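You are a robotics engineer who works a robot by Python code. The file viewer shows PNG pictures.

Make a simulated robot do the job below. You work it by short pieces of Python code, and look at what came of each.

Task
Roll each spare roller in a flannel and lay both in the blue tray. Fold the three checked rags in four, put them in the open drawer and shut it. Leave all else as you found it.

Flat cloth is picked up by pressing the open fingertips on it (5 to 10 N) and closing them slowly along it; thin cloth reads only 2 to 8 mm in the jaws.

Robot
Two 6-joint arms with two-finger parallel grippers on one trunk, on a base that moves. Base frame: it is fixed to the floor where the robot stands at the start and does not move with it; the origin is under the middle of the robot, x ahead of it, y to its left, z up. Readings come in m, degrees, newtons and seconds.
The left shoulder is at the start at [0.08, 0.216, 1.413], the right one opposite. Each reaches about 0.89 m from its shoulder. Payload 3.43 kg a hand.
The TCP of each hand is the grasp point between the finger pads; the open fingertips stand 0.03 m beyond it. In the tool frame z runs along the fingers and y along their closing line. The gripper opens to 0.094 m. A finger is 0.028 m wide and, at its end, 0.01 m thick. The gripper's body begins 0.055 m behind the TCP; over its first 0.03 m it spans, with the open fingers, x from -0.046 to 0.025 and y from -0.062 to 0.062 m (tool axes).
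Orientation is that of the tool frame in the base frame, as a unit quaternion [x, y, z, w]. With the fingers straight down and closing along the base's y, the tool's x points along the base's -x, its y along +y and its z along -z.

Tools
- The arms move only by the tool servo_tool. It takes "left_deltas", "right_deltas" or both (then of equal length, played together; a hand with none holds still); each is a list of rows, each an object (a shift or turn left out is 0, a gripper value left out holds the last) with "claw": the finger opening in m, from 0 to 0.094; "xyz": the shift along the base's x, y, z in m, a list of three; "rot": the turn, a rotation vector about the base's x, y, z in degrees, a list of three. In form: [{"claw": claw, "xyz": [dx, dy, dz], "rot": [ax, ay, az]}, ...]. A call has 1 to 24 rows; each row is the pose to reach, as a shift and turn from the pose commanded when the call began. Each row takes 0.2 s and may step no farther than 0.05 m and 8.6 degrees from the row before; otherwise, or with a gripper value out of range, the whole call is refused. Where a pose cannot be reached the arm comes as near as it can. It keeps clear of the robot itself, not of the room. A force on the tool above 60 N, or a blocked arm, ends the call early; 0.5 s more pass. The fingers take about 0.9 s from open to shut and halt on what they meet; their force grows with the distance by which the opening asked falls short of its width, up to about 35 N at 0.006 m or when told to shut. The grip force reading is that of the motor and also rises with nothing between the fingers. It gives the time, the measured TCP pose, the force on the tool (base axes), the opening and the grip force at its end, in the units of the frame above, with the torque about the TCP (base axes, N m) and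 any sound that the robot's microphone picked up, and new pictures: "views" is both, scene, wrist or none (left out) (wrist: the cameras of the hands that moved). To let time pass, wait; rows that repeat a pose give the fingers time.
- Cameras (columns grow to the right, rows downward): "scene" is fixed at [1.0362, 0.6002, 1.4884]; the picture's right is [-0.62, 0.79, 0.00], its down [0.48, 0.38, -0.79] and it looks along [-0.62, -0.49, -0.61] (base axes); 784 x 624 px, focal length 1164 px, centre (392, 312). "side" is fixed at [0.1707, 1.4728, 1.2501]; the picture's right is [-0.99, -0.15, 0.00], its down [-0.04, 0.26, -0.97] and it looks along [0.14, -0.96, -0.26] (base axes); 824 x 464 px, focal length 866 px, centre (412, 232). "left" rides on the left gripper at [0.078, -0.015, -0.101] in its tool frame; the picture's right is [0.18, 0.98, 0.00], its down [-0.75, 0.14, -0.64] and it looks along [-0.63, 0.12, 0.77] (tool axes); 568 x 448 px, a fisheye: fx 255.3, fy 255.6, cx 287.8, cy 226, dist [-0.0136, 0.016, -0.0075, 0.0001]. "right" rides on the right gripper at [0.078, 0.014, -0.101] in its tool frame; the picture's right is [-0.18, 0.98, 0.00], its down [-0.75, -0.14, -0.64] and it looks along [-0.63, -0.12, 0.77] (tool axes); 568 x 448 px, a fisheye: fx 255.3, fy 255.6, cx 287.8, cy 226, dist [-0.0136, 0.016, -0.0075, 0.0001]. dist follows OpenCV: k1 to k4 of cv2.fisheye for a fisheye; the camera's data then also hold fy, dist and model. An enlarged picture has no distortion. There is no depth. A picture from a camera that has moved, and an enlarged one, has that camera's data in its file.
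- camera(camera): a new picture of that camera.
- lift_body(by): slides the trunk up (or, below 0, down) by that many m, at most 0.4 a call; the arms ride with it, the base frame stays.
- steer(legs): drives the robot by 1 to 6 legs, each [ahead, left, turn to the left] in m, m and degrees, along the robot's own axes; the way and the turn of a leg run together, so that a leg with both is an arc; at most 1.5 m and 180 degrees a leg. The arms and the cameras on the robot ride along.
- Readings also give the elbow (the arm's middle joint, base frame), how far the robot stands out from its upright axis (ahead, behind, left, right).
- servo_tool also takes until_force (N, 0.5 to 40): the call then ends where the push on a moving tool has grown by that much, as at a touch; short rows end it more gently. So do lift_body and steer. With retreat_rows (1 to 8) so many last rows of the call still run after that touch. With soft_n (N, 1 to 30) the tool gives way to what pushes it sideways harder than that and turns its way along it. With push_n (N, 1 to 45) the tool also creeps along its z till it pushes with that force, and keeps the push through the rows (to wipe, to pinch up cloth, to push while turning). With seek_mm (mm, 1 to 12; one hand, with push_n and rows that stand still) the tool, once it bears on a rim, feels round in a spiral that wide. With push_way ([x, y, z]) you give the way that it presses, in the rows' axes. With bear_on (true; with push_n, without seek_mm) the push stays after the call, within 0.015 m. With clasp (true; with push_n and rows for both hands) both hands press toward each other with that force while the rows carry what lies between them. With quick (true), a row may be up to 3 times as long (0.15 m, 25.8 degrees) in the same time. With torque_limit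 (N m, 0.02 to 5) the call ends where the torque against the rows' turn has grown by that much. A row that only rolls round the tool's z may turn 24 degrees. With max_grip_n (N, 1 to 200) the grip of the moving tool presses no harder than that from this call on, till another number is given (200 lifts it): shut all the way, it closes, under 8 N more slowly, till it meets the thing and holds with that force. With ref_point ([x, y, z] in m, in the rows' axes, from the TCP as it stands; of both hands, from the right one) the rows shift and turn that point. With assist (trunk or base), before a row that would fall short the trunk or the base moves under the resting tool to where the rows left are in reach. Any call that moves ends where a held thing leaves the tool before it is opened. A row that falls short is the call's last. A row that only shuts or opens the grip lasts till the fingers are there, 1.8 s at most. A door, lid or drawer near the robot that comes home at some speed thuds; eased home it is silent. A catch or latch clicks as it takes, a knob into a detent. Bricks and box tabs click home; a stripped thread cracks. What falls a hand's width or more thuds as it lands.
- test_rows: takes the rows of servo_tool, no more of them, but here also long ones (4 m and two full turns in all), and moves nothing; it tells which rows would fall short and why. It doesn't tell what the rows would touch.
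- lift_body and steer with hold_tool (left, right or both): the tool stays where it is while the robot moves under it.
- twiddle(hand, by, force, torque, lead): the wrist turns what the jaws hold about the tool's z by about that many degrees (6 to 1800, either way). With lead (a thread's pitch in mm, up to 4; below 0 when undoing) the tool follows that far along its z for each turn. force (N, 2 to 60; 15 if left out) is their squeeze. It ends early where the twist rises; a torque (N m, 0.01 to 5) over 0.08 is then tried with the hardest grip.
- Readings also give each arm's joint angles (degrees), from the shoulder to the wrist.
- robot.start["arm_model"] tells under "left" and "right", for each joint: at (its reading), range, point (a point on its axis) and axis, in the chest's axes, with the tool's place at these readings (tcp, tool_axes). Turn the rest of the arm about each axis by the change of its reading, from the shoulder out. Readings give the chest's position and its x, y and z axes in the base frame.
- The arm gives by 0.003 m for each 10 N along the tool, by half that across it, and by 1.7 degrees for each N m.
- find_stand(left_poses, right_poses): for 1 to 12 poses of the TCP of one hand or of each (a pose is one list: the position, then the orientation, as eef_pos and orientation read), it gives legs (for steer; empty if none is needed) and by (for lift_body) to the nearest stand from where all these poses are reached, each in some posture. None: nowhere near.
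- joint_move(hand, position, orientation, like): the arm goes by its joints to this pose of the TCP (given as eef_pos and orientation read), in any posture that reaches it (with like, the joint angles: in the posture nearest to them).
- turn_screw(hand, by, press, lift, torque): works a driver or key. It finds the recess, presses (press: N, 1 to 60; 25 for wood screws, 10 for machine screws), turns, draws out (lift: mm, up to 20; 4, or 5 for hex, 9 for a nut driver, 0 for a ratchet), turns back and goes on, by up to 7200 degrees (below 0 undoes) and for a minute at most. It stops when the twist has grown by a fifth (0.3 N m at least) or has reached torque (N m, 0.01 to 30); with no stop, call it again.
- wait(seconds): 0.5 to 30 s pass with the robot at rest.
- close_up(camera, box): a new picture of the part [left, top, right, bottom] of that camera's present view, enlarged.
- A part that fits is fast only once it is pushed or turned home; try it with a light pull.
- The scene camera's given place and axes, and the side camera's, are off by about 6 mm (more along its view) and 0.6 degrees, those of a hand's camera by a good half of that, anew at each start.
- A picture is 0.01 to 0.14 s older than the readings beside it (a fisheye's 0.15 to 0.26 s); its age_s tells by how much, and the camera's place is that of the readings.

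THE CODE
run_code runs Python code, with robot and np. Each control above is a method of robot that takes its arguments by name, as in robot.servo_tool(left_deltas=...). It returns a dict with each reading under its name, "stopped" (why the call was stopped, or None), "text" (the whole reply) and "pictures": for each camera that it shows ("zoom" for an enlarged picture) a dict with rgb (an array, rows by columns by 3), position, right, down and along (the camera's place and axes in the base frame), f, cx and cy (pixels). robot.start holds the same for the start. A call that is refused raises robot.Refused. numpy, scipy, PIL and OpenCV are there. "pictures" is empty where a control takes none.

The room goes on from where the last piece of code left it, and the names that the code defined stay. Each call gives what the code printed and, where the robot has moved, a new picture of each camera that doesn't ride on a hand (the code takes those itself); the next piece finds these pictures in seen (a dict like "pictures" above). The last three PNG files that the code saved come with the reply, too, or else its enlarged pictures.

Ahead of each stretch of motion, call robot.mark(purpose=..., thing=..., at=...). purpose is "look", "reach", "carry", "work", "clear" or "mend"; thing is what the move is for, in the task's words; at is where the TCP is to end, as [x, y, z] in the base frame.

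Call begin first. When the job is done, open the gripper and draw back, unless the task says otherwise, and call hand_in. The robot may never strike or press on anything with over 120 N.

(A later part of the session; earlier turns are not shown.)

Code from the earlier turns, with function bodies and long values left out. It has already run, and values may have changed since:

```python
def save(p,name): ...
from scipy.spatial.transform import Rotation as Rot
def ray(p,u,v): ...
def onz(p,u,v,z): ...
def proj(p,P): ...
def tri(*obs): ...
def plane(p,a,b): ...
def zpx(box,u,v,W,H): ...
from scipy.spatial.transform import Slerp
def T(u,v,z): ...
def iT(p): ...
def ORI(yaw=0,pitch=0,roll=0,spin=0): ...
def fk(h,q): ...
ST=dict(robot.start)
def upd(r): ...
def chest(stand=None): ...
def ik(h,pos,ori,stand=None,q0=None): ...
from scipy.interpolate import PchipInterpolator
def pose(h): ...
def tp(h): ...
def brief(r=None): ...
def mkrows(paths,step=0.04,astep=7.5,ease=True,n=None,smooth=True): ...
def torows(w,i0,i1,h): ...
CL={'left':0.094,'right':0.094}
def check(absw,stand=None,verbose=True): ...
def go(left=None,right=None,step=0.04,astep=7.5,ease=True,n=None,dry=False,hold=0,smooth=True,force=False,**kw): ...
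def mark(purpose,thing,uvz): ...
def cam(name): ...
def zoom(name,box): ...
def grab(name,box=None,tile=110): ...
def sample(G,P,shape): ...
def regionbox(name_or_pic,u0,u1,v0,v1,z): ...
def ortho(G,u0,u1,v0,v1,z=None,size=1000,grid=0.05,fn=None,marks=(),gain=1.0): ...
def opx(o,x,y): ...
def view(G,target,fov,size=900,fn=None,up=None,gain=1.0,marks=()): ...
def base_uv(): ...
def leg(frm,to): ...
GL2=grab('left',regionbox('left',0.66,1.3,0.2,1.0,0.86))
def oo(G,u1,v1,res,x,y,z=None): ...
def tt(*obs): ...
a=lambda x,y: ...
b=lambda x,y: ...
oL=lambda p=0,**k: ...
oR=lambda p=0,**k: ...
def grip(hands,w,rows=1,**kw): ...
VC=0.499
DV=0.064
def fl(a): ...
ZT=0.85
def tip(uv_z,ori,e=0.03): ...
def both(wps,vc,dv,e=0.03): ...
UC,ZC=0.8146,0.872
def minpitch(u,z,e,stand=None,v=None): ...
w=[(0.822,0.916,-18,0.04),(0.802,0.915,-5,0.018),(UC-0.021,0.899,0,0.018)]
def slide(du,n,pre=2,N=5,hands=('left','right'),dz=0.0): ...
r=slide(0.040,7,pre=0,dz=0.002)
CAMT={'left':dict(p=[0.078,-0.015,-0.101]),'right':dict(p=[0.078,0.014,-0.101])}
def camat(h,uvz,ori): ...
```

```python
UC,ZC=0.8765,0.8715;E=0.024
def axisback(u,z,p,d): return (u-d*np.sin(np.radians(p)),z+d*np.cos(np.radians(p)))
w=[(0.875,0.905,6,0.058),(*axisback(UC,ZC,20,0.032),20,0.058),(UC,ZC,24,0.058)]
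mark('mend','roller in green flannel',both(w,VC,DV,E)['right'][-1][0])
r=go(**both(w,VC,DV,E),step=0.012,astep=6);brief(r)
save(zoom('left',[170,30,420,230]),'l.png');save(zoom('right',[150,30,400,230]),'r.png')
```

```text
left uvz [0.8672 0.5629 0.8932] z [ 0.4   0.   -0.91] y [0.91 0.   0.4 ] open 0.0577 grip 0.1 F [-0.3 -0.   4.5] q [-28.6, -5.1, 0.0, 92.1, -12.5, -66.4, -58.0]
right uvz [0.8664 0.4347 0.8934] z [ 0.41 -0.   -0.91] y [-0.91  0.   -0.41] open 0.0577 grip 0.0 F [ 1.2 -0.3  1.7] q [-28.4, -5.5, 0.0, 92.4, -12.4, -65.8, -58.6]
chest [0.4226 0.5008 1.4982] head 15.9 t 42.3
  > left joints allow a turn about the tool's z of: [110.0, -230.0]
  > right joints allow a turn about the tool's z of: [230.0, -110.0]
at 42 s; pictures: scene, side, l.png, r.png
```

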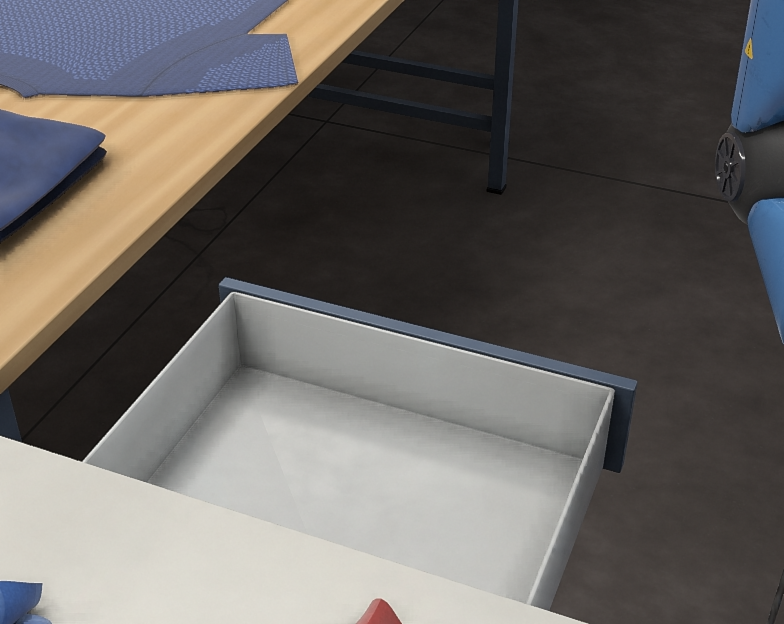

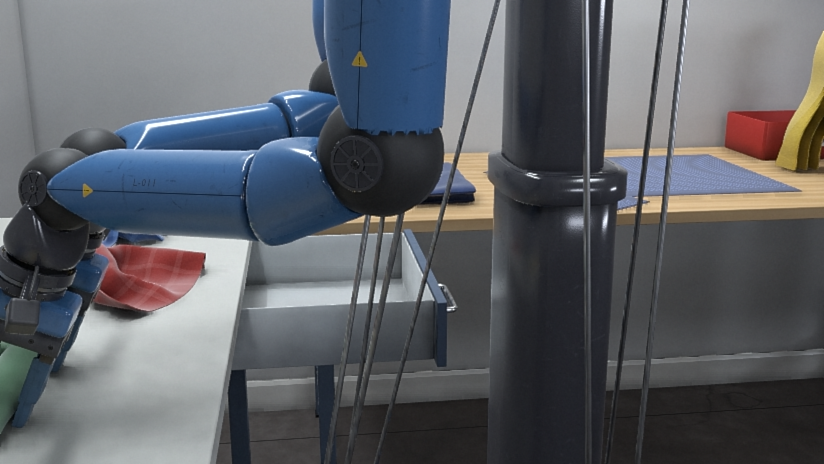

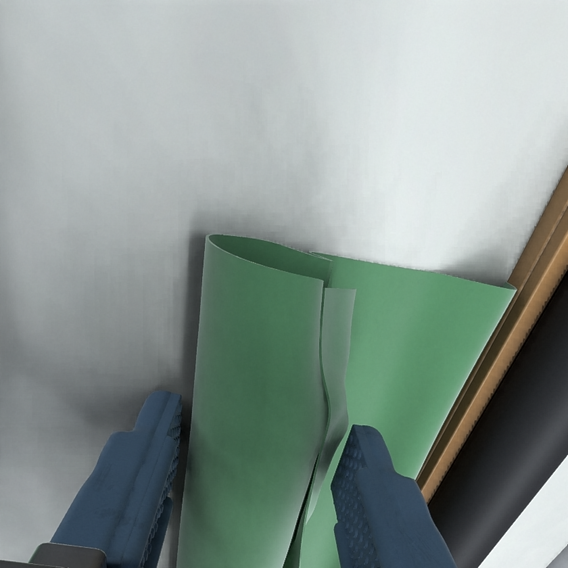

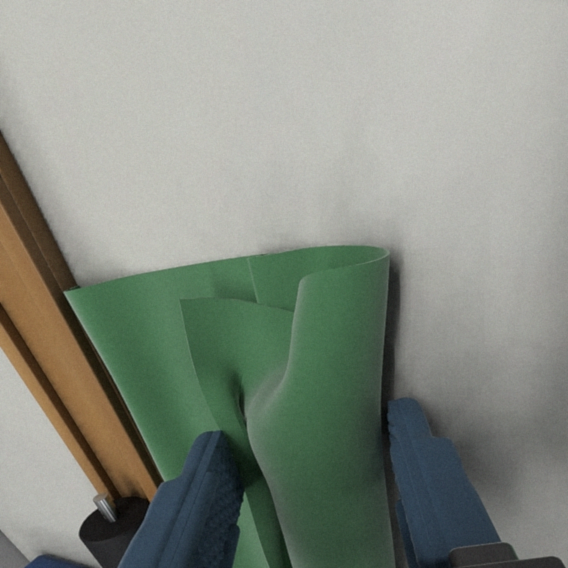

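```python
r=grip(['left','right'],0.0,max_grip_n=15);brief(r)
if all(0.036<ST[h+'_opening']<0.052 for h in('left','right')):
    w=[(0.868,0.884,18,None),(0.825,0.895,-5,None),(0.79,0.886,-32,None)]
    mark('work','roller in green flannel',both(w,VC,DV,E)['right'][-1][0])
    r=go(**both(w,VC,DV,E),step=0.015,astep=6);brief(r)
save(zoom('side',[0,320,160,460]),'s0.png');save(zoom('left',[170,30,470,230]),'l.png');save(zoom('right',[100,30,400,230]),'r.png')
```

```text
left uvz [0.8675 0.5632 0.8912] z [ 0.41  0.   -0.91] y [0.91 0.   0.41] open 0.0423 grip 13.1 F [ 0.6 -0.6  0.8] q [-28.7, -5.3, 0.0, 92.0, -12.8, -66.0, -57.7]
right uvz [0.8674 0.435  0.8911] z [ 0.41 -0.   -0.91] y [-0.91  0.   -0.41] open 0.042 grip 14.1 F [ 0.3  1.  -0.5] q [-28.4, -5.3, 0.0, 92.0, -12.3, -65.8, -58.7]
chest [0.4243 0.5009 1.498 ] head 15.9 t 43.9
  > left joints allow a turn about the tool's z of: [110.0, -230.0]
  > right joints allow a turn about the tool's z of: [230.0, -110.0]
left uvz [0.8027 0.5627 0.9067] z [-0.53  0.   -0.85] y [ 0.85  0.   -0.53] open 0.0423 grip 13.5 F [-0.9 -0.4 -1.2] q [-20.6, 13.9, 0.0, 69.3, 11.6, -113.0, -67.5]
right uvz [0.8024 0.4345 0.9071] z [-0.53 -0.   -0.85] y [-0.85  0.    0.53] open 0.0423 grip 15.1 F [ 1.6  1.6 -2.3] q [-20.5, 14.0, 0.0, 69.2, 11.3, -113.3, -67.9]
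chest [0.4245 0.5008 1.498 ] head 15.9 t 46.6
  > left joints allow a turn about the tool's z of: [100.0, -240.0]
  > right joints allow a turn about the tool's z of: [240.0, -100.0]
at 47 s; pictures: scene, side, s0.png, l.png, r.png
```

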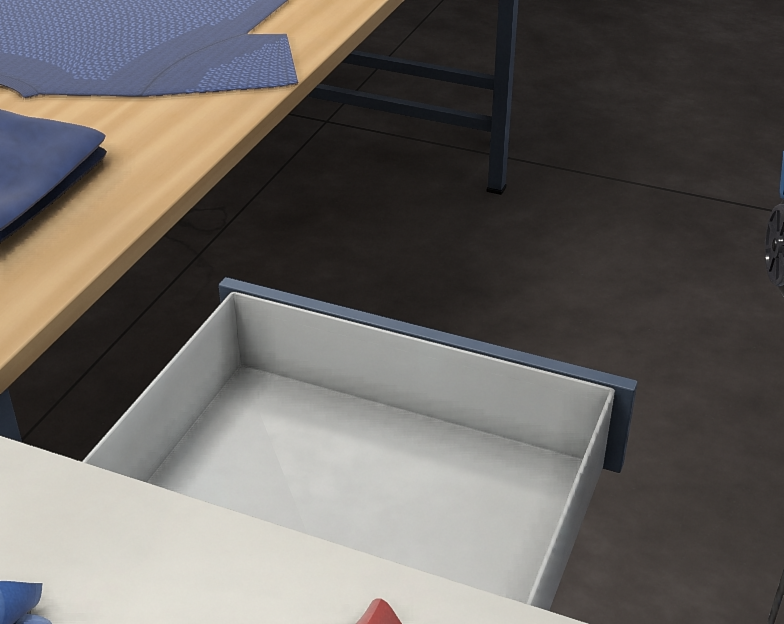

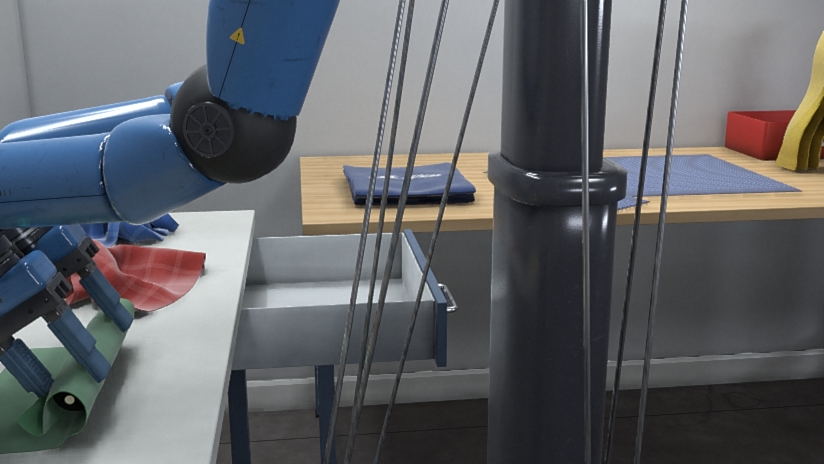

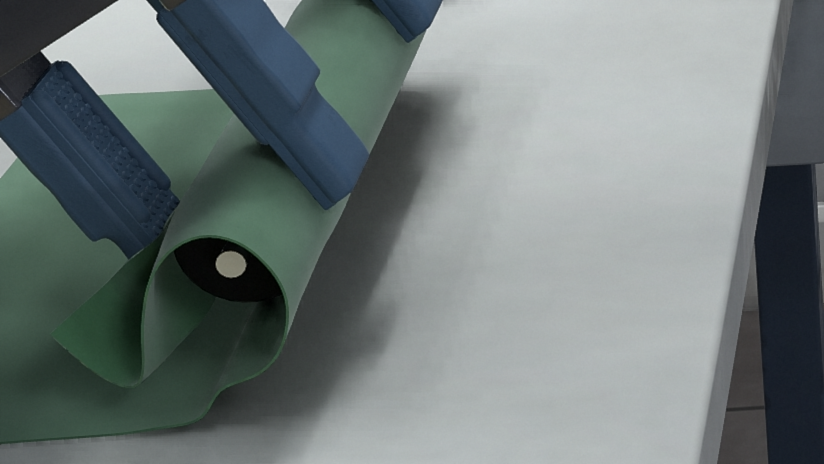

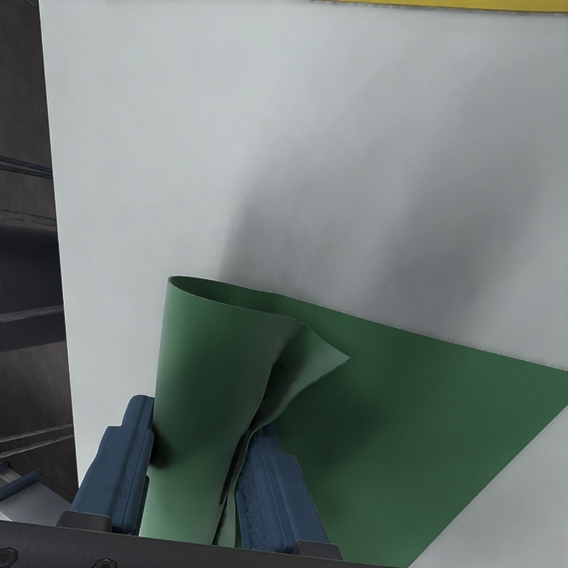

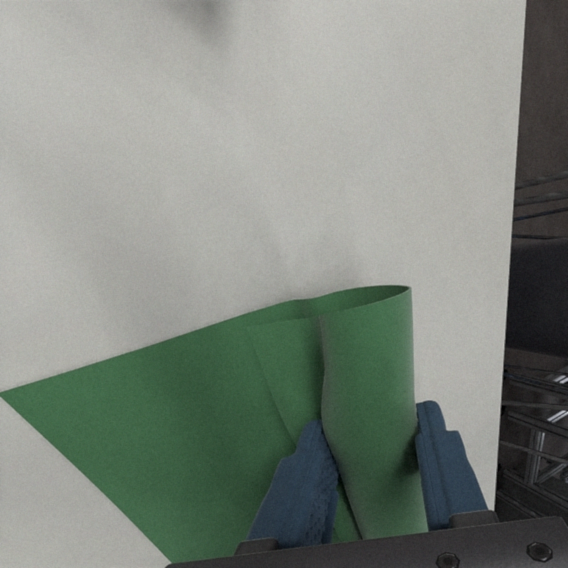

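```python
w=[(0.797,0.878,-37,None),(0.806,0.8725,-36,None)]
r=go(**both(w,VC,DV,E),step=0.008,astep=5);brief(r)
save(zoom('side',[0,320,160,460]),'s0.png')
r=grip(['left','right'],0.05)
UC=0.807
w=[(*axisback(UC,ZC,-34,0.02),-34,0.062),(*axisback(UC,ZC,-5,0.018),-5,0.062),(*axisback(UC,ZC,22,0.012),22,0.06),(UC,ZC+0.001,24,0.058)]
mark('work','roller in green flannel',both(w,VC,DV,E)['right'][-1][0])
r=go(**both(w,VC,DV,E),step=0.015,astep=7.5);brief(r)
save(zoom('side',[0,320,160,460]),'s1.png');save(zoom('right',[100,30,400,230]),'r.png')
```

```text
left uvz [0.8185 0.5634 0.8938] z [-0.59  0.   -0.81] y [ 0.81 -0.   -0.59] open 0.0423 grip 12.8 F [-1.5  0.3  4.1] q [-19.1, 21.0, 0.0, 54.6, 12.0, -109.9, -70.1]
right uvz [0.8187 0.4352 0.8942] z [-0.59  0.   -0.81] y [-0.81  0.    0.59] open 0.042 grip 14.6 F [-3.  -1.8  9.1] q [-19.1, 21.2, 0.0, 54.4, 11.9, -110.0, -70.5]
chest [0.421  0.501  1.4983] head 15.9 t 47.7
  > left joints allow a turn about the tool's z of: [100.0, -240.0]
  > right joints allow a turn about the tool's z of: [240.0, -100.0]
left uvz [0.7954 0.5621 0.8932] z [ 0.4  -0.   -0.91] y [ 0.91 -0.    0.4 ] open 0.0577 grip 0.0 F [-2.7 -1.7  7.9] q [-35.9, -14.5, 0.0, 100.7, -14.7, -67.3, -50.5]
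right uvz [0.7945 0.4348 0.8935] z [ 0.41  0.   -0.91] y [-0.91 -0.01 -0.41] open 0.0583 grip 0.0 F [-3.2  0.8  9.3] q [-35.8, -14.9, 0.0, 101.0, -14.9, -66.6, -51.2]
chest [0.4215 0.5006 1.4983] head 15.9 t 52.6
  > left joints allow a turn about the tool's z of: [120.0, -220.0]
  > right joints allow a turn about the tool's z of: [220.0, -120.0]
at 53 s; pictures: scene, side, s0.png, s1.png, r.png
```

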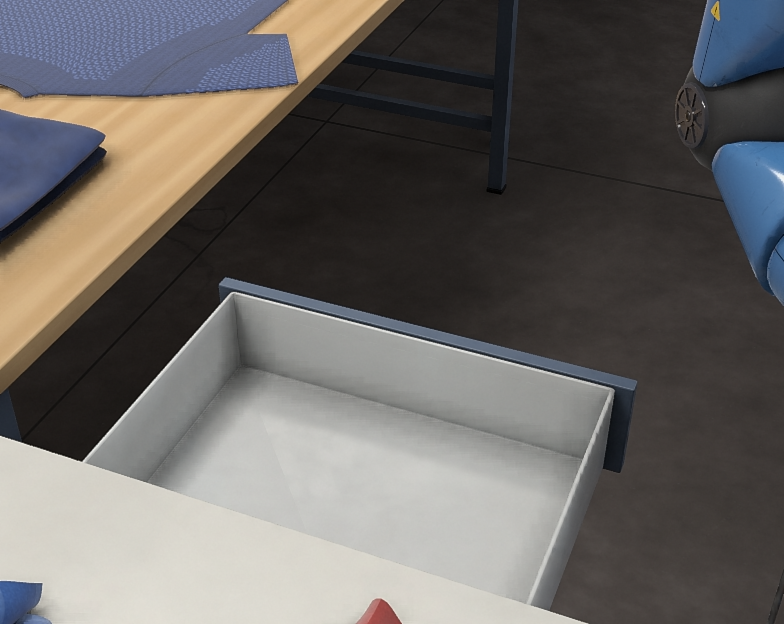

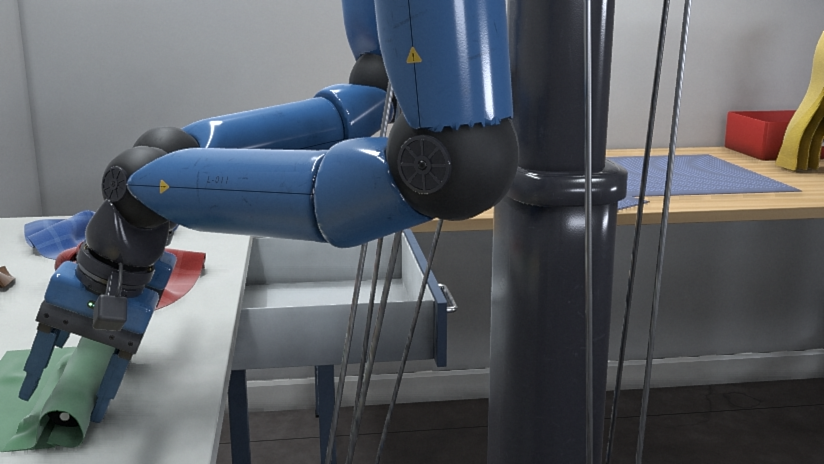

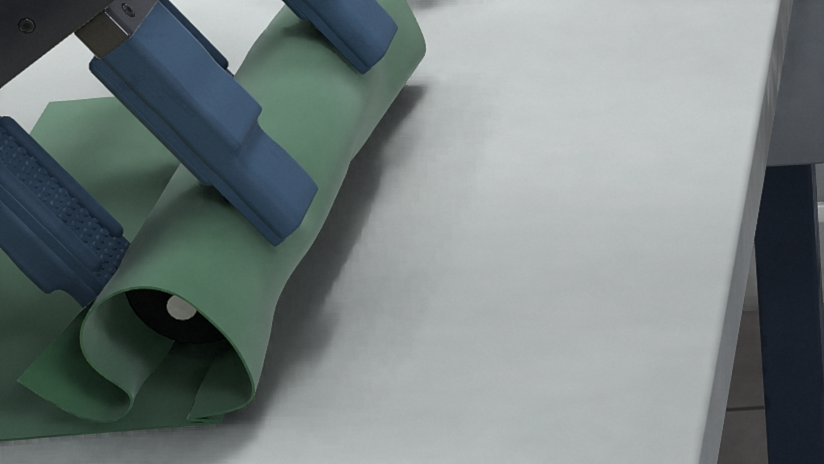

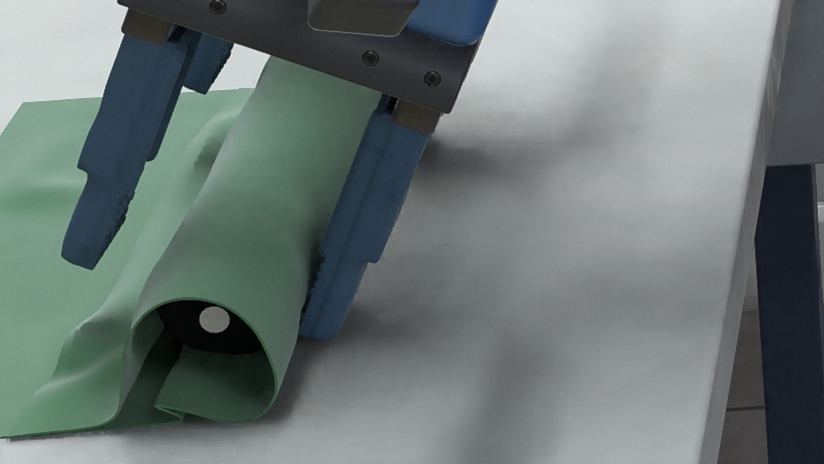

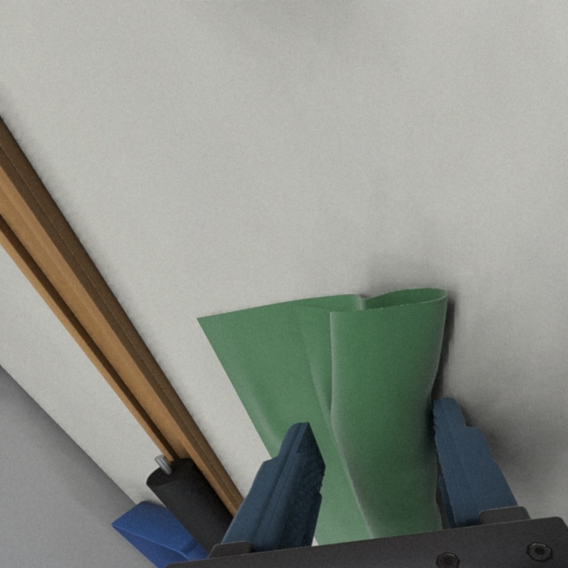

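```python
CMD={}
def cmdpose(h):
    p,o=pose(h);F=np.array(ST[h+'_contact_force'])
    if np.linalg.norm(F)>4.0:
        zt=o.apply([0,0,1]);Fa=(F@zt)*zt
        p=p-0.0003*Fa-0.00015*(F-Fa)
    return p,o
_pose=pose
def mkrows(paths,step=0.04,astep=7.5,ease=True,n=None,smooth=True):
    data={};K=len(next(iter(paths.values())))
    cost=np.zeros(K)
    for h,w in paths.items():
        p0,o0=cmdpose(h);P=[iT(p0)];O=[o0];C=[CL[h]]
        for k,(p,o,c) in enumerate(w):
            P.append(P[-1] if p is None else np.array(p,float));O.append(O[-1] if o is None else o);C.append(C[-1] if c is None else c)
            cost[k]=max(cost[k],np.linalg.norm(P[-1]-P[-2])/step,np.degrees((O[-1]*O[-2].inv()).magnitude())/astep,abs(C[-1]-C[-2])/0.03,0.3)
        data[h]=(np.array(P),O,np.array(C))
    s=np.r_[0,np.cumsum(cost)]
    N=n or int(np.ceil(s[-1]+(1 if ease else 0)))
    while True:
        t=np.arange(N+1)/N
        if ease and N>2:
            vel=np.minimum(1,np.minimum((np.arange(N)+1)/2,(N-np.arange(N))/2));t=np.r_[0,np.cumsum(vel)];t/=t[-1]
        t=np.clip(t*s[-1],0,s[-1]);ok=True;absw={}
        for h,(P,O,C) in data.items():
            PP=PchipInterpolator(s,P)(t) if smooth and K>1 else np.stack([np.interp(t,s,P[:,i]) for i in range(3)],1)
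            OO=Slerp(s,Rot.concatenate(O))(t)
            CC=C[np.clip(np.searchsorted(s,t-1e-9),0,K)]   # a leg's opening is ordered at the leg's start
            CC[0]=C[0]
            if np.linalg.norm(np.diff(PP,axis=0),axis=1).max()>0.0485 or np.degrees((OO[1:]*OO[:-1].inv()).magnitude()).max()>8.4: ok=False
            absw[h]=[(PP[i],OO[i],CC[i]) for i in range(N+1)]
        if ok: return absw
        N+=1
E=0.027;RR=0.0222
UC=0.803
w=[(UC,ZC,26,0.0)]
r=go(**both(w,VC,DV,E),n=2,hold=3,max_grip_n=15);brief(r)
if all(0.036<ST[h+'_opening']<0.052 for h in('left','right')):
    w=[(UC+RR*np.radians(26-p),ZC+dz,p,None) for p,dz in((6,0.0015),(-14,0.0015),(-34,0.0005))]
    mark('work','roller in green flannel',both(w,VC,DV,E)['right'][-1][0])
    r=go(**both(w,VC,DV,E),step=0.015,astep=7);brief(r);UC=w[-1][0]
save(zoom('side',[0,320,160,460]),'s0.png');save(zoom('left',[170,30,470,230]),'l.png');save(zoom('right',[100,30,400,230]),'r.png')
```

```text
left uvz [0.792  0.5634 0.895 ] z [ 0.44  0.   -0.9 ] y [ 0.9  -0.    0.44] open 0.0415 grip 13.3 F [ 1.1 -1.6 -1.2] q [-37.7, -16.1, 0.0, 101.8, -17.4, -65.5, -47.8]
right uvz [0.7924 0.435  0.8953] z [ 0.44  0.   -0.9 ] y [-0.9  -0.   -0.44] open 0.0426 grip 13.3 F [ 1.7  2.  -2.4] q [-37.1, -16.2, 0.0, 101.9, -16.7, -65.1, -48.9]
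chest [0.4237 0.5012 1.498 ] head 15.9 t 54.1
  > left joints allow a turn about the tool's z of: [120.0, -220.0]
  > right joints allow a turn about the tool's z of: [220.0, -120.0]
left uvz [0.8413 0.5629 0.8944] z [-0.56  0.   -0.83] y [ 0.83 -0.   -0.56] open 0.0418 grip 14.9 F [-1.2 -0.9 -3.7] q [-18.6, 23.4, 0.0, 52.1, 10.8, -107.6, -71.0]
right uvz [0.8415 0.4349 0.8941] z [-0.56 -0.   -0.83] y [-0.83  0.    0.56] open 0.0418 grip 13.4 F [0.3 1.1 1.1] q [-18.6, 24.0, 0.0, 51.0, 10.5, -107.5, -71.3]
chest [0.4236 0.5009 1.498 ] head 15.9 t 56.7
  > left joints allow a turn about the tool's z of: [100.0, -240.0]
  > right joints allow a turn about the tool's z of: [240.0, -100.0]
at 57 s; pictures: scene, side, s0.png, l.png, r.png
```

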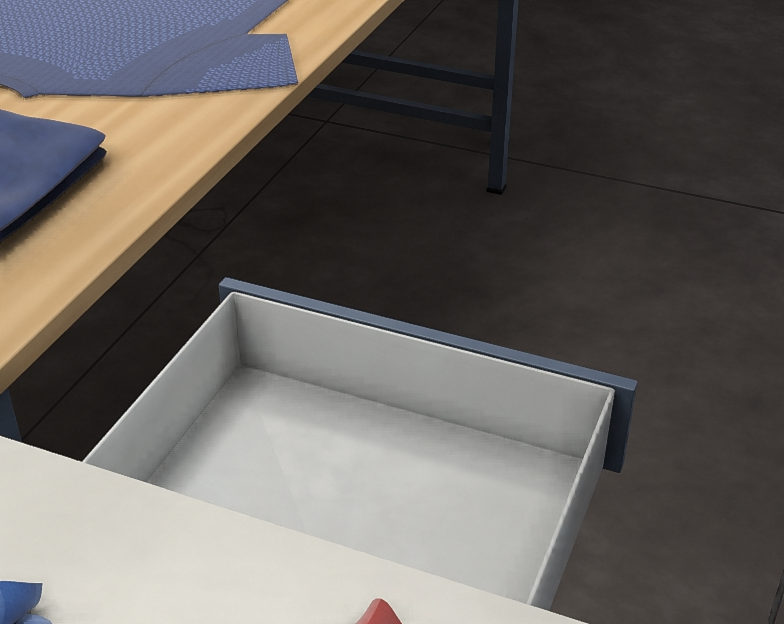

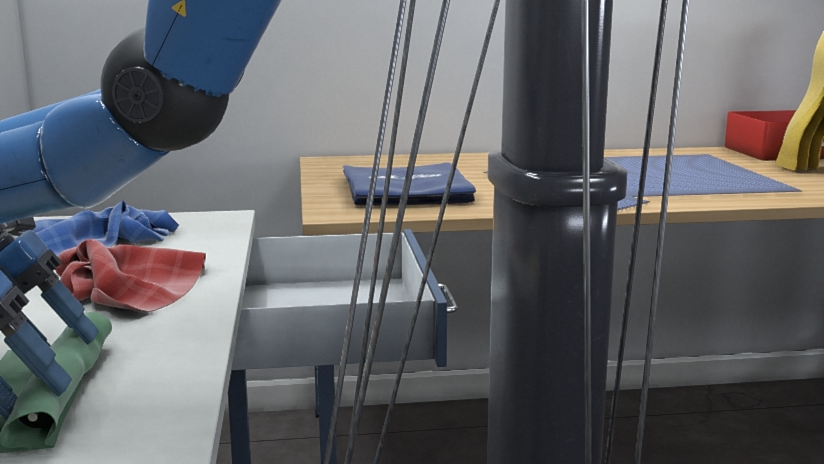

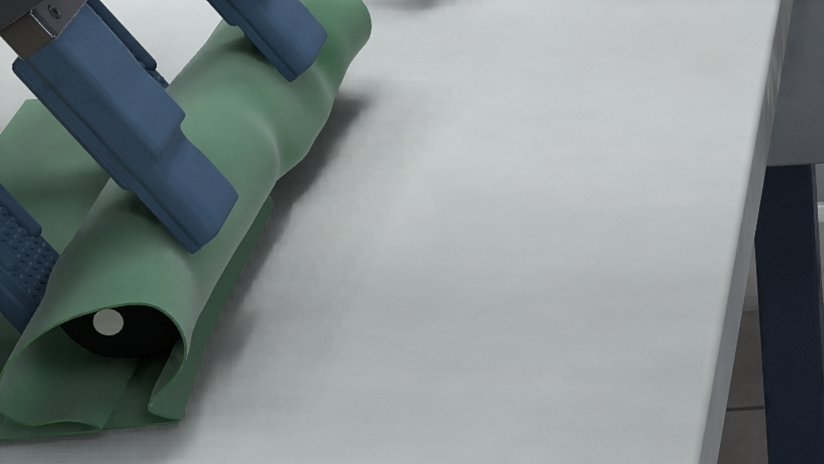

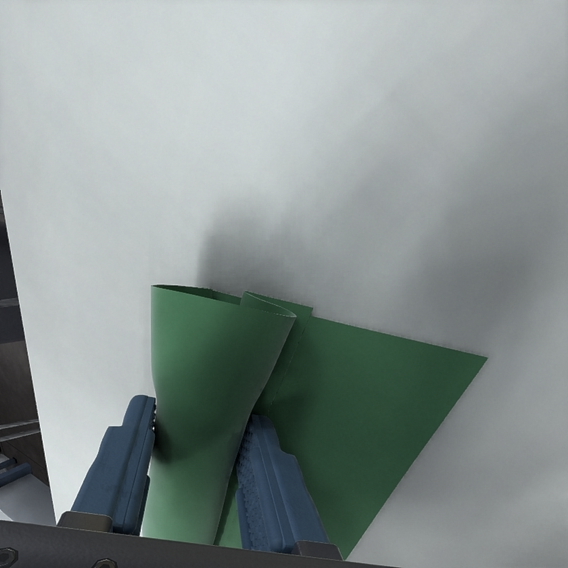

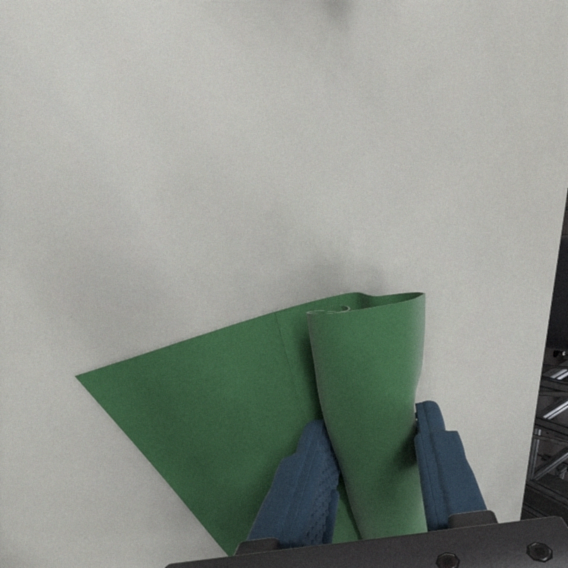

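```python
OH={'left':oL,'right':oR};SG={'left':1,'right':-1}
def wp(h,u,z,p,c,vc,e=None):
    o=OH[h](p);return (tip((u,vc+SG[h]*DV,z),o,E if e is None else e),o,c)
def swing(h,u0,u1,z,vc,p0=-34,p1=30):
    f=lambda t:u0+(u1-u0)*t
    return [wp(h,*axisback(f(.1),z,p0+4,0.012),p0+4,0.066,vc),wp(h,*axisback(f(.5),z,(p0+p1)/2,0.014),(p0+p1)/2,0.066,vc),
            wp(h,*axisback(f(.9),z,p1-4,0.009),p1-4,0.066,vc),wp(h,u1,z,p1,0.058,vc)]
def turn(h,u0,u1,z,vc,p0=30,p1=-34):
    return [wp(h,u0+(u1-u0)*t,z+(0.001 if 0<t<1 else 0),p0+(p1-p0)*t,None,vc) for t in(.07,.5,.93,1.0)]
def handover(a,b,u0,u1,z,vc,turning=True,p1=-34):
    """a turns (or holds), b lets go, swings back and grips"""
    r=grip(b,0.051)
    paths={b:swing(b,u0,u1,z,vc)}
    if turning: paths[a]=turn(a,u0,u1,z,vc,p1=p1)
    mark('work','roller in flannel',paths[a if turning else b][-1][0])
    r=go(**paths,step=0.02,astep=7.8)
    if r['stopped']: brief(r);raise RuntimeError('stopped')
    r=grip(b,0.0,max_grip_n=18);brief(r)
    if not 0.038<ST[b+'_opening']<0.056: raise RuntimeError('grip')
    return r
handover('right','left',UC,UC,0.8725,VC,turning=False)
handover('left','right',UC,UC+0.004,0.873,VC);UC+=0.004
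save(zoom('side',[0,320,160,460]),'s0.png');save(zoom('left',[170,30,470,230]),'l.png');save(zoom('right',[100,30,400,230]),'r.png')
```

```text
left uvz [0.8121 0.5635 0.8949] z [ 0.5  -0.   -0.87] y [0.87 0.   0.5 ] open 0.0418 grip 17.2 F [-1.1 -1.2 -0.2] q [-36.4, -14.8, 0.0, 99.7, -19.6, -61.7, -47.3]
right uvz [0.8417 0.435  0.8941] z [-0.56 -0.01 -0.83] y [-0.83  0.01  0.56] open 0.0418 grip 13.4 F [0.3 1.7 1.5] q [-18.6, 24.0, 0.0, 51.0, 10.5, -107.5, -71.2]
chest [0.4239 0.501  1.498 ] head 15.9 t 61.9
  > left joints allow a turn about the tool's z of: [120.0, -220.0]
left uvz [0.8462 0.5623 0.8954] z [-0.56  0.   -0.83] y [ 0.83 -0.   -0.56] open 0.0418 grip 17.5 F [-0.5 -2.6 -2.1] q [-18.4, 24.6, 0.0, 50.3, 10.8, -107.3, -71.2]
right uvz [0.8166 0.435  0.895 ] z [ 0.5   0.   -0.87] y [-0.87 -0.   -0.5 ] open 0.042 grip 13.6 F [ 1.   0.8 -1.9] q [-35.5, -14.4, 0.0, 99.3, -19.0, -61.2, -48.9]
chest [0.4243 0.5008 1.498 ] head 15.9 t 66.4
  > right joints allow a turn about the tool's z of: [220.0, -120.0]
at 67 s; pictures: scene, side, s0.png, l.png, r.png
```

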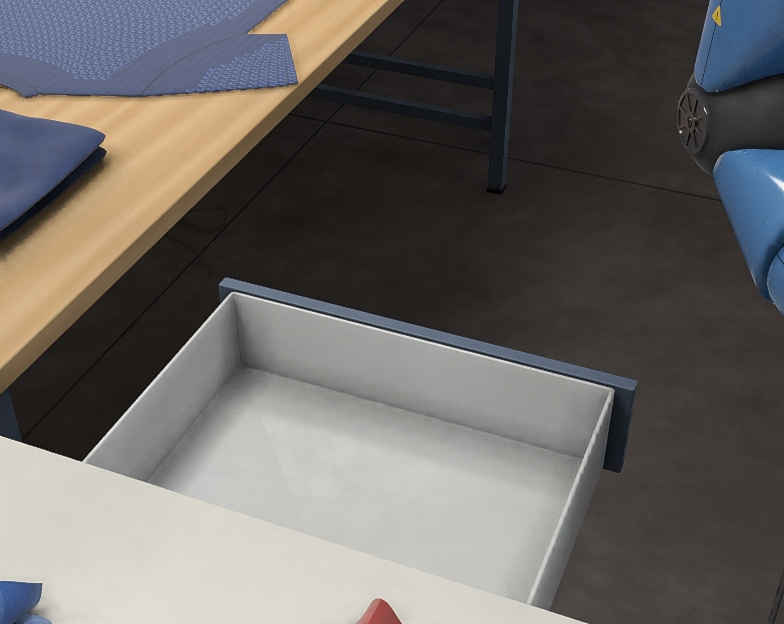

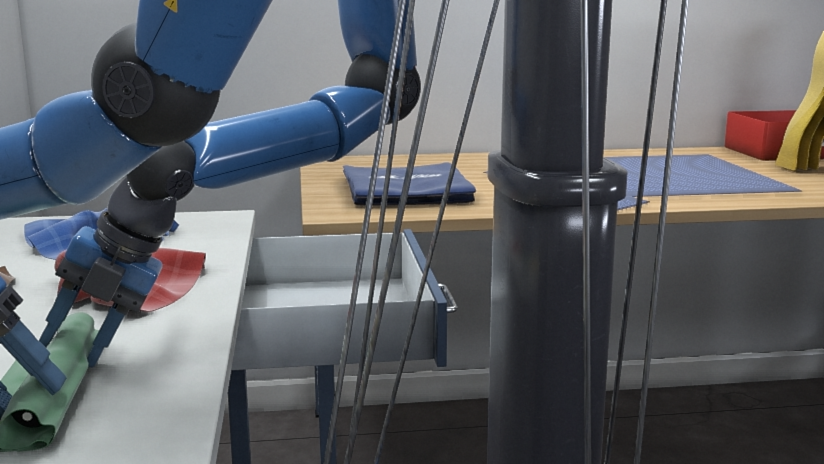

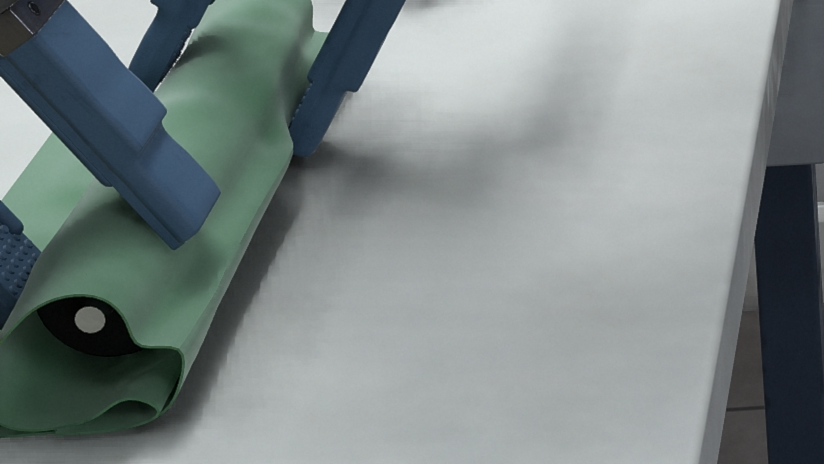

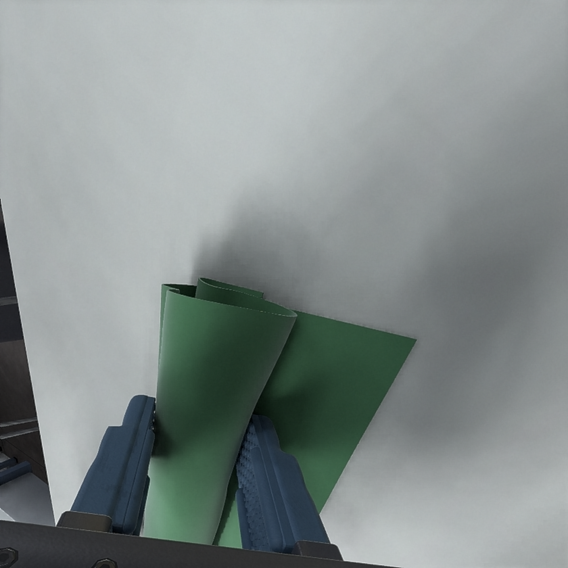

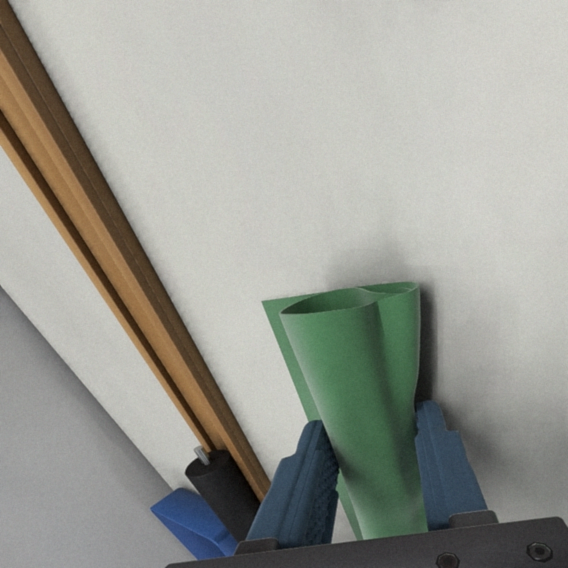

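```python
zl=zoom('left',[170,30,470,230]);zr=zoom('right',[100,30,400,230])
print('far corners',iT(onz(zl,416,339,ZT)),iT(onz(zr,262,301,ZT)),'UC',UC)
def reach(h,uvz,ori,stand,q0=None):
    q0=q0 or ([-15,25,0,50,0,-60,-70] if h=='left' else [-15,25,0,50,0,-60,-70])
    q,e=ik(h,T(*uvz),ori,stand,q0);return e,q
for st in[(0.43,0.80,1.40,0),(0.43,0.80,1.36,0),(0.43,0.80,1.32,0),(0.48,0.64,1.42,0)]:
    for uu in(1.19,1.122):
        res=[]
        for p in(0,5,10,15,20,25,30,35,40):
            a=reach('left',tip((uu,0.755,0.877),oL(p),E),oL(p),st);b=reach('left',tip((uu-0.01,0.755,0.945),oL(p),E),oL(p),st)
            if a[0]<1 and b[0]<1: res.append((p,int(a[1][3]),int(b[1][5])))
        print(st,uu,res)
vv=view(GL2,(1.15,0.76,0.87),50)
print('tray rim',[iT(onz(vv,*p,0.899)) for p in[(211,460),(697,474),(262,363),(666,371)]],'floor back',[iT(onz(vv,*p,0.853)) for p in[(270,414),(652,421)]])
```

```text
far corners [0.893  0.6237 0.85  ] [0.9054 0.3744 0.85  ] UC 0.8302477856365645
(0.43, 0.8, 1.4, 0) 1.19 []
(0.43, 0.8, 1.4, 0) 1.122 [(15, 25, -83), (20, 38, -81), (25, 45, -78), (30, 50, -74), (35, 54, -70), (40, 56, -66)]
(0.43, 0.8, 1.36, 0) 1.19 [(30, 19, -70), (35, 32, -67), (40, 39, -63)]
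(0.43, 0.8, 1.36, 0) 1.122 [(10, 27, -91), (15, 40, -89), (20, 49, -87), (25, 54, -84), (30, 59, -81), (35, 62, -77), (40, 65, -72)]
(0.43, 0.8, 1.32, 0) 1.19 [(25, 26, -78), (30, 38, -76), (35, 45, -73), (40, 49, -69)]
(0.43, 0.8, 1.32, 0) 1.122 [(5, 23, -97), (10, 40, -97), (15, 49, -95), (20, 56, -93), (25, 61, -90), (30, 66, -86), (35, 69, -82), (40, 72, -78)]
(0.48, 0.64, 1.42, 0) 1.19 [(10, 29, -86), (15, 42, -84), (20, 50, -81), (25, 55, -77), (30, 60, -73), (35, 63, -68), (40, 65, -62)]
(0.48, 0.64, 1.42, 0) 1.122 [(0, 48, -101), (5, 56, -99), (10, 63, -96), (15, 68, -92), (20, 73, -88), (25, 76, -84), (30, 79, -79), (35, 81, -73), (40, 82, -67)]
tray rim [array([1.0829, 0.9156, 0.899 ]), array([1.0756, 0.5984, 0.899 ]), array([1.2317, 0.9117, 0.899 ]), array([1.2274, 0.594 , 0.899 ])] floor back [array([1.2319, 0.9097, 0.853 ]), array([1.23  , 0.5996, 0.853 ])]
at 67 s; pictures: 260_zoom.png, 261_zoom.png
```

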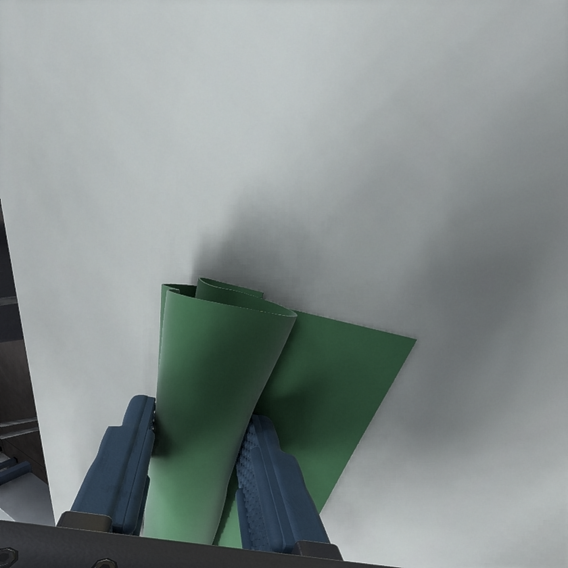

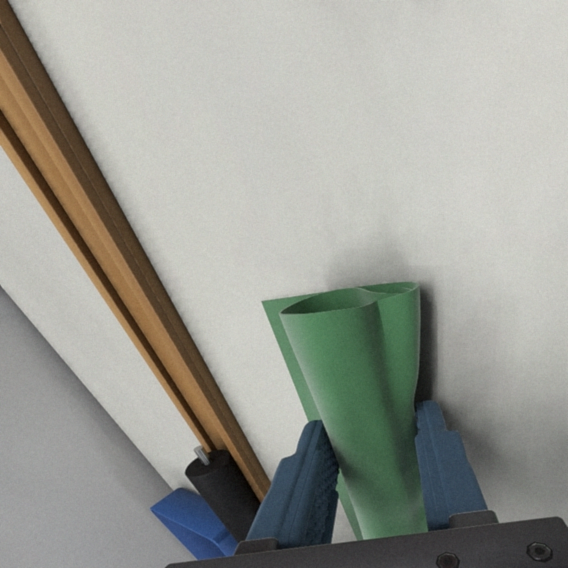

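```python
handover('right','left',UC,UC+0.002,0.8732,VC);UC+=0.002
r=grip('right',0.051)
mark('work','roller in green flannel',turn('left',UC,UC+0.002,0.8735,VC)[-1][0])
away=[wp('right',*axisback(UC,0.8735,-32,0.012),-32,0.066,VC),((0.85,0.425,0.935),oR(-20),None),((0.86,0.385,0.975),oR(-3),None),((0.86,0.37,0.99),oR(5),None)]
r=go(left=turn('left',UC,UC+0.002,0.8735,VC),right=away,step=0.03,astep=7.8);brief(r);UC+=0.002
save(zoom('side',[0,320,160,460]),'s0.png');save(zoom('left',[170,30,470,230]),'l.png');save(cam('right'),'r.png')
```

```text
left uvz [0.8186 0.563  0.8955] z [ 0.5   0.01 -0.87] y [ 0.87 -0.    0.5 ] open 0.0426 grip 16.9 F [ 1.1 -0.3  0.1] q [-35.9, -14.0, 0.0, 99.1, -19.8, -61.9, -48.1]
right uvz [0.8471 0.4349 0.8954] z [-0.56  0.01 -0.83] y [-0.83  0.    0.56] open 0.0418 grip 16.5 F [ 0.1  0.6 -2.8] q [-18.2, 24.4, 0.0, 50.7, 10.8, -107.1, -71.5]
chest [0.4244 0.5009 1.498 ] head 15.9 t 71.2
  > left joints allow a turn about the tool's z of: [120.0, -220.0]
left uvz [0.8491 0.5627 0.8964] z [-0.56 -0.   -0.83] y [ 0.83  0.01 -0.56] open 0.0429 grip 17.2 F [-0.9 -1.3 -2.8] q [-18.2, 24.9, 0.0, 50.1, 10.7, -107.1, -71.1]
right uvz [0.8593 0.3687 0.9901] z [ 0.08  0.   -1.  ] y [-1.    0.   -0.08] open 0.0658 grip 0.1 F [ 1.1  1.7 -2. ] q [-13.9, -0.3, 0.0, 107.6, -0.9, -102.6, -76.2]
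chest [0.4238 0.5007 1.498 ] head 15.9 t 74.7
  > left joints allow a turn about the tool's z of: [100.0, -240.0]
  > right joints allow a turn about the tool's z of: [240.0, -90.0]
at 75 s; pictures: scene, side, s0.png, l.png, r.png
```

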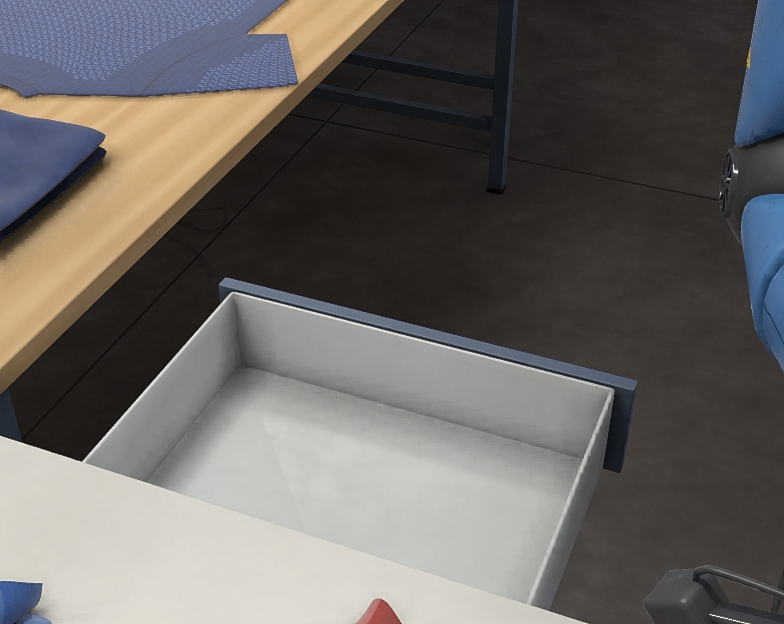

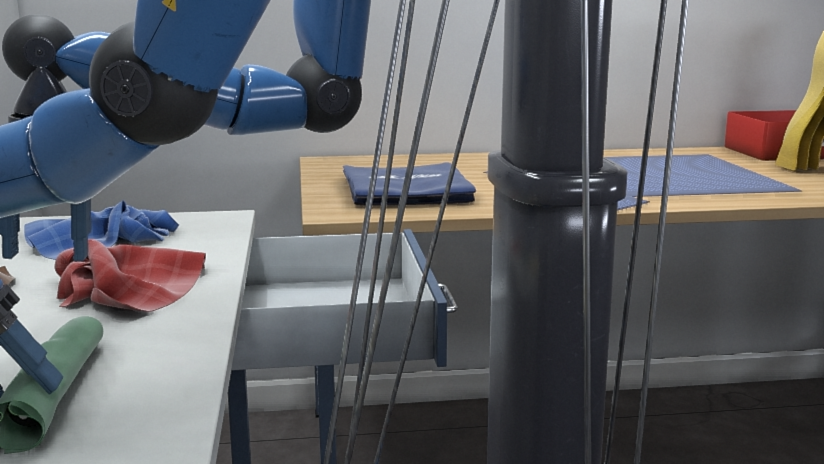

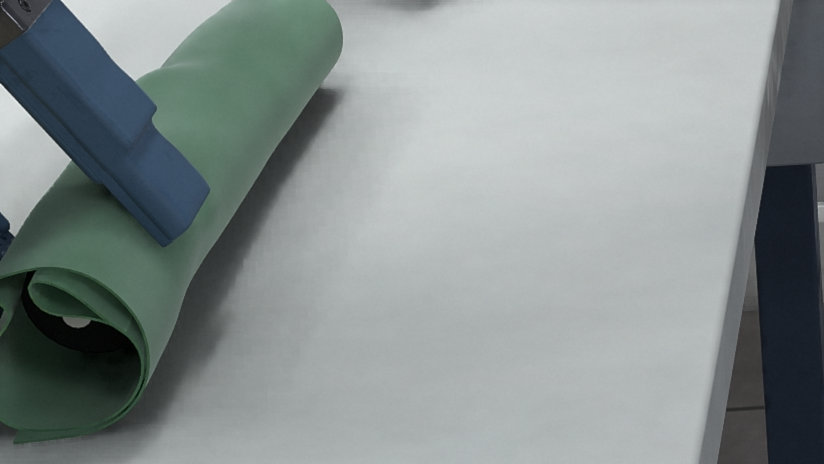

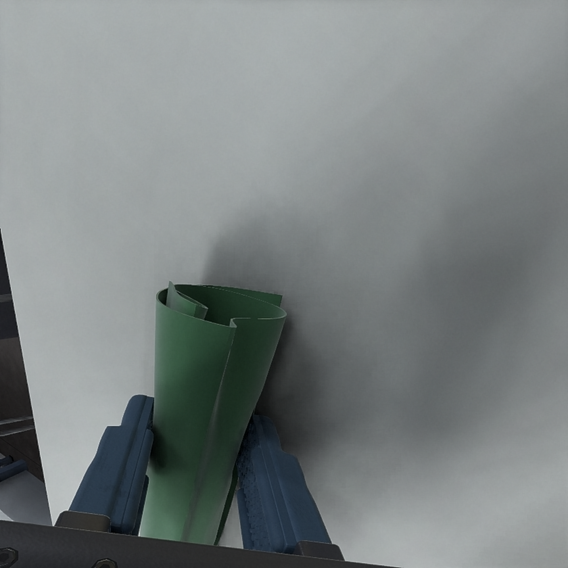

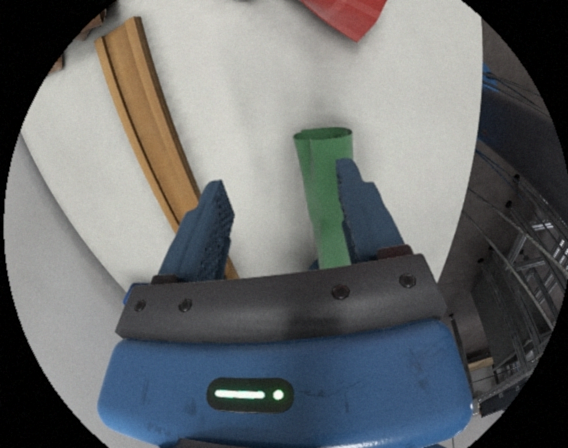

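```python
r=grip('left',0.051)
def wpc(h,u,v,z,p,c,e=None):
    o=OH[h](p);return (tip((u,v,z),o,E if e is None else e),o,c)
z=0.8725
path=[wpc('left',axisback(UC,z,-30,0.02)[0],VC+DV,axisback(UC,z,-30,0.02)[1],-30,0.07),wpc('left',UC-0.001,VC+0.03,z+0.028,0,0.07),
      wpc('left',axisback(UC-0.002,z,22,0.014)[0],VC+0.002,axisback(UC,z,22,0.014)[1],22,0.066),wpc('left',UC-0.002,VC,z,25,0.06)]
mark('reach','roller in green flannel',path[-1][0])
r=go(left=path,step=0.025,astep=7.8);brief(r)
save(zoom('side',[0,320,160,460]),'s0.png');save(zoom('left',[170,30,470,260]),'l.png')
```

```text
left uvz [0.8202 0.4989 0.8959] z [ 0.42  0.   -0.91] y [ 0.91 -0.    0.42] open 0.0609 grip 0.1 F [ 0.  -0.6  0.6] q [-43.3, -5.7, 0.0, 93.0, -18.1, -70.0, -42.9]
right uvz [0.8595 0.3691 0.9896] z [ 0.08  0.   -1.  ] y [-1.    0.01 -0.08] open 0.0658 grip 0.0 F [ 1.1  1.2 -1.7] q [-14.0, -0.2, 0.0, 107.4, -0.9, -102.7, -76.2]
chest [0.4243 0.5009 1.498 ] head 15.9 t 77.9
  > left joints allow a turn about the tool's z of: [130.0, -210.0]
at 78 s; pictures: scene, side, s0.png, l.png
```

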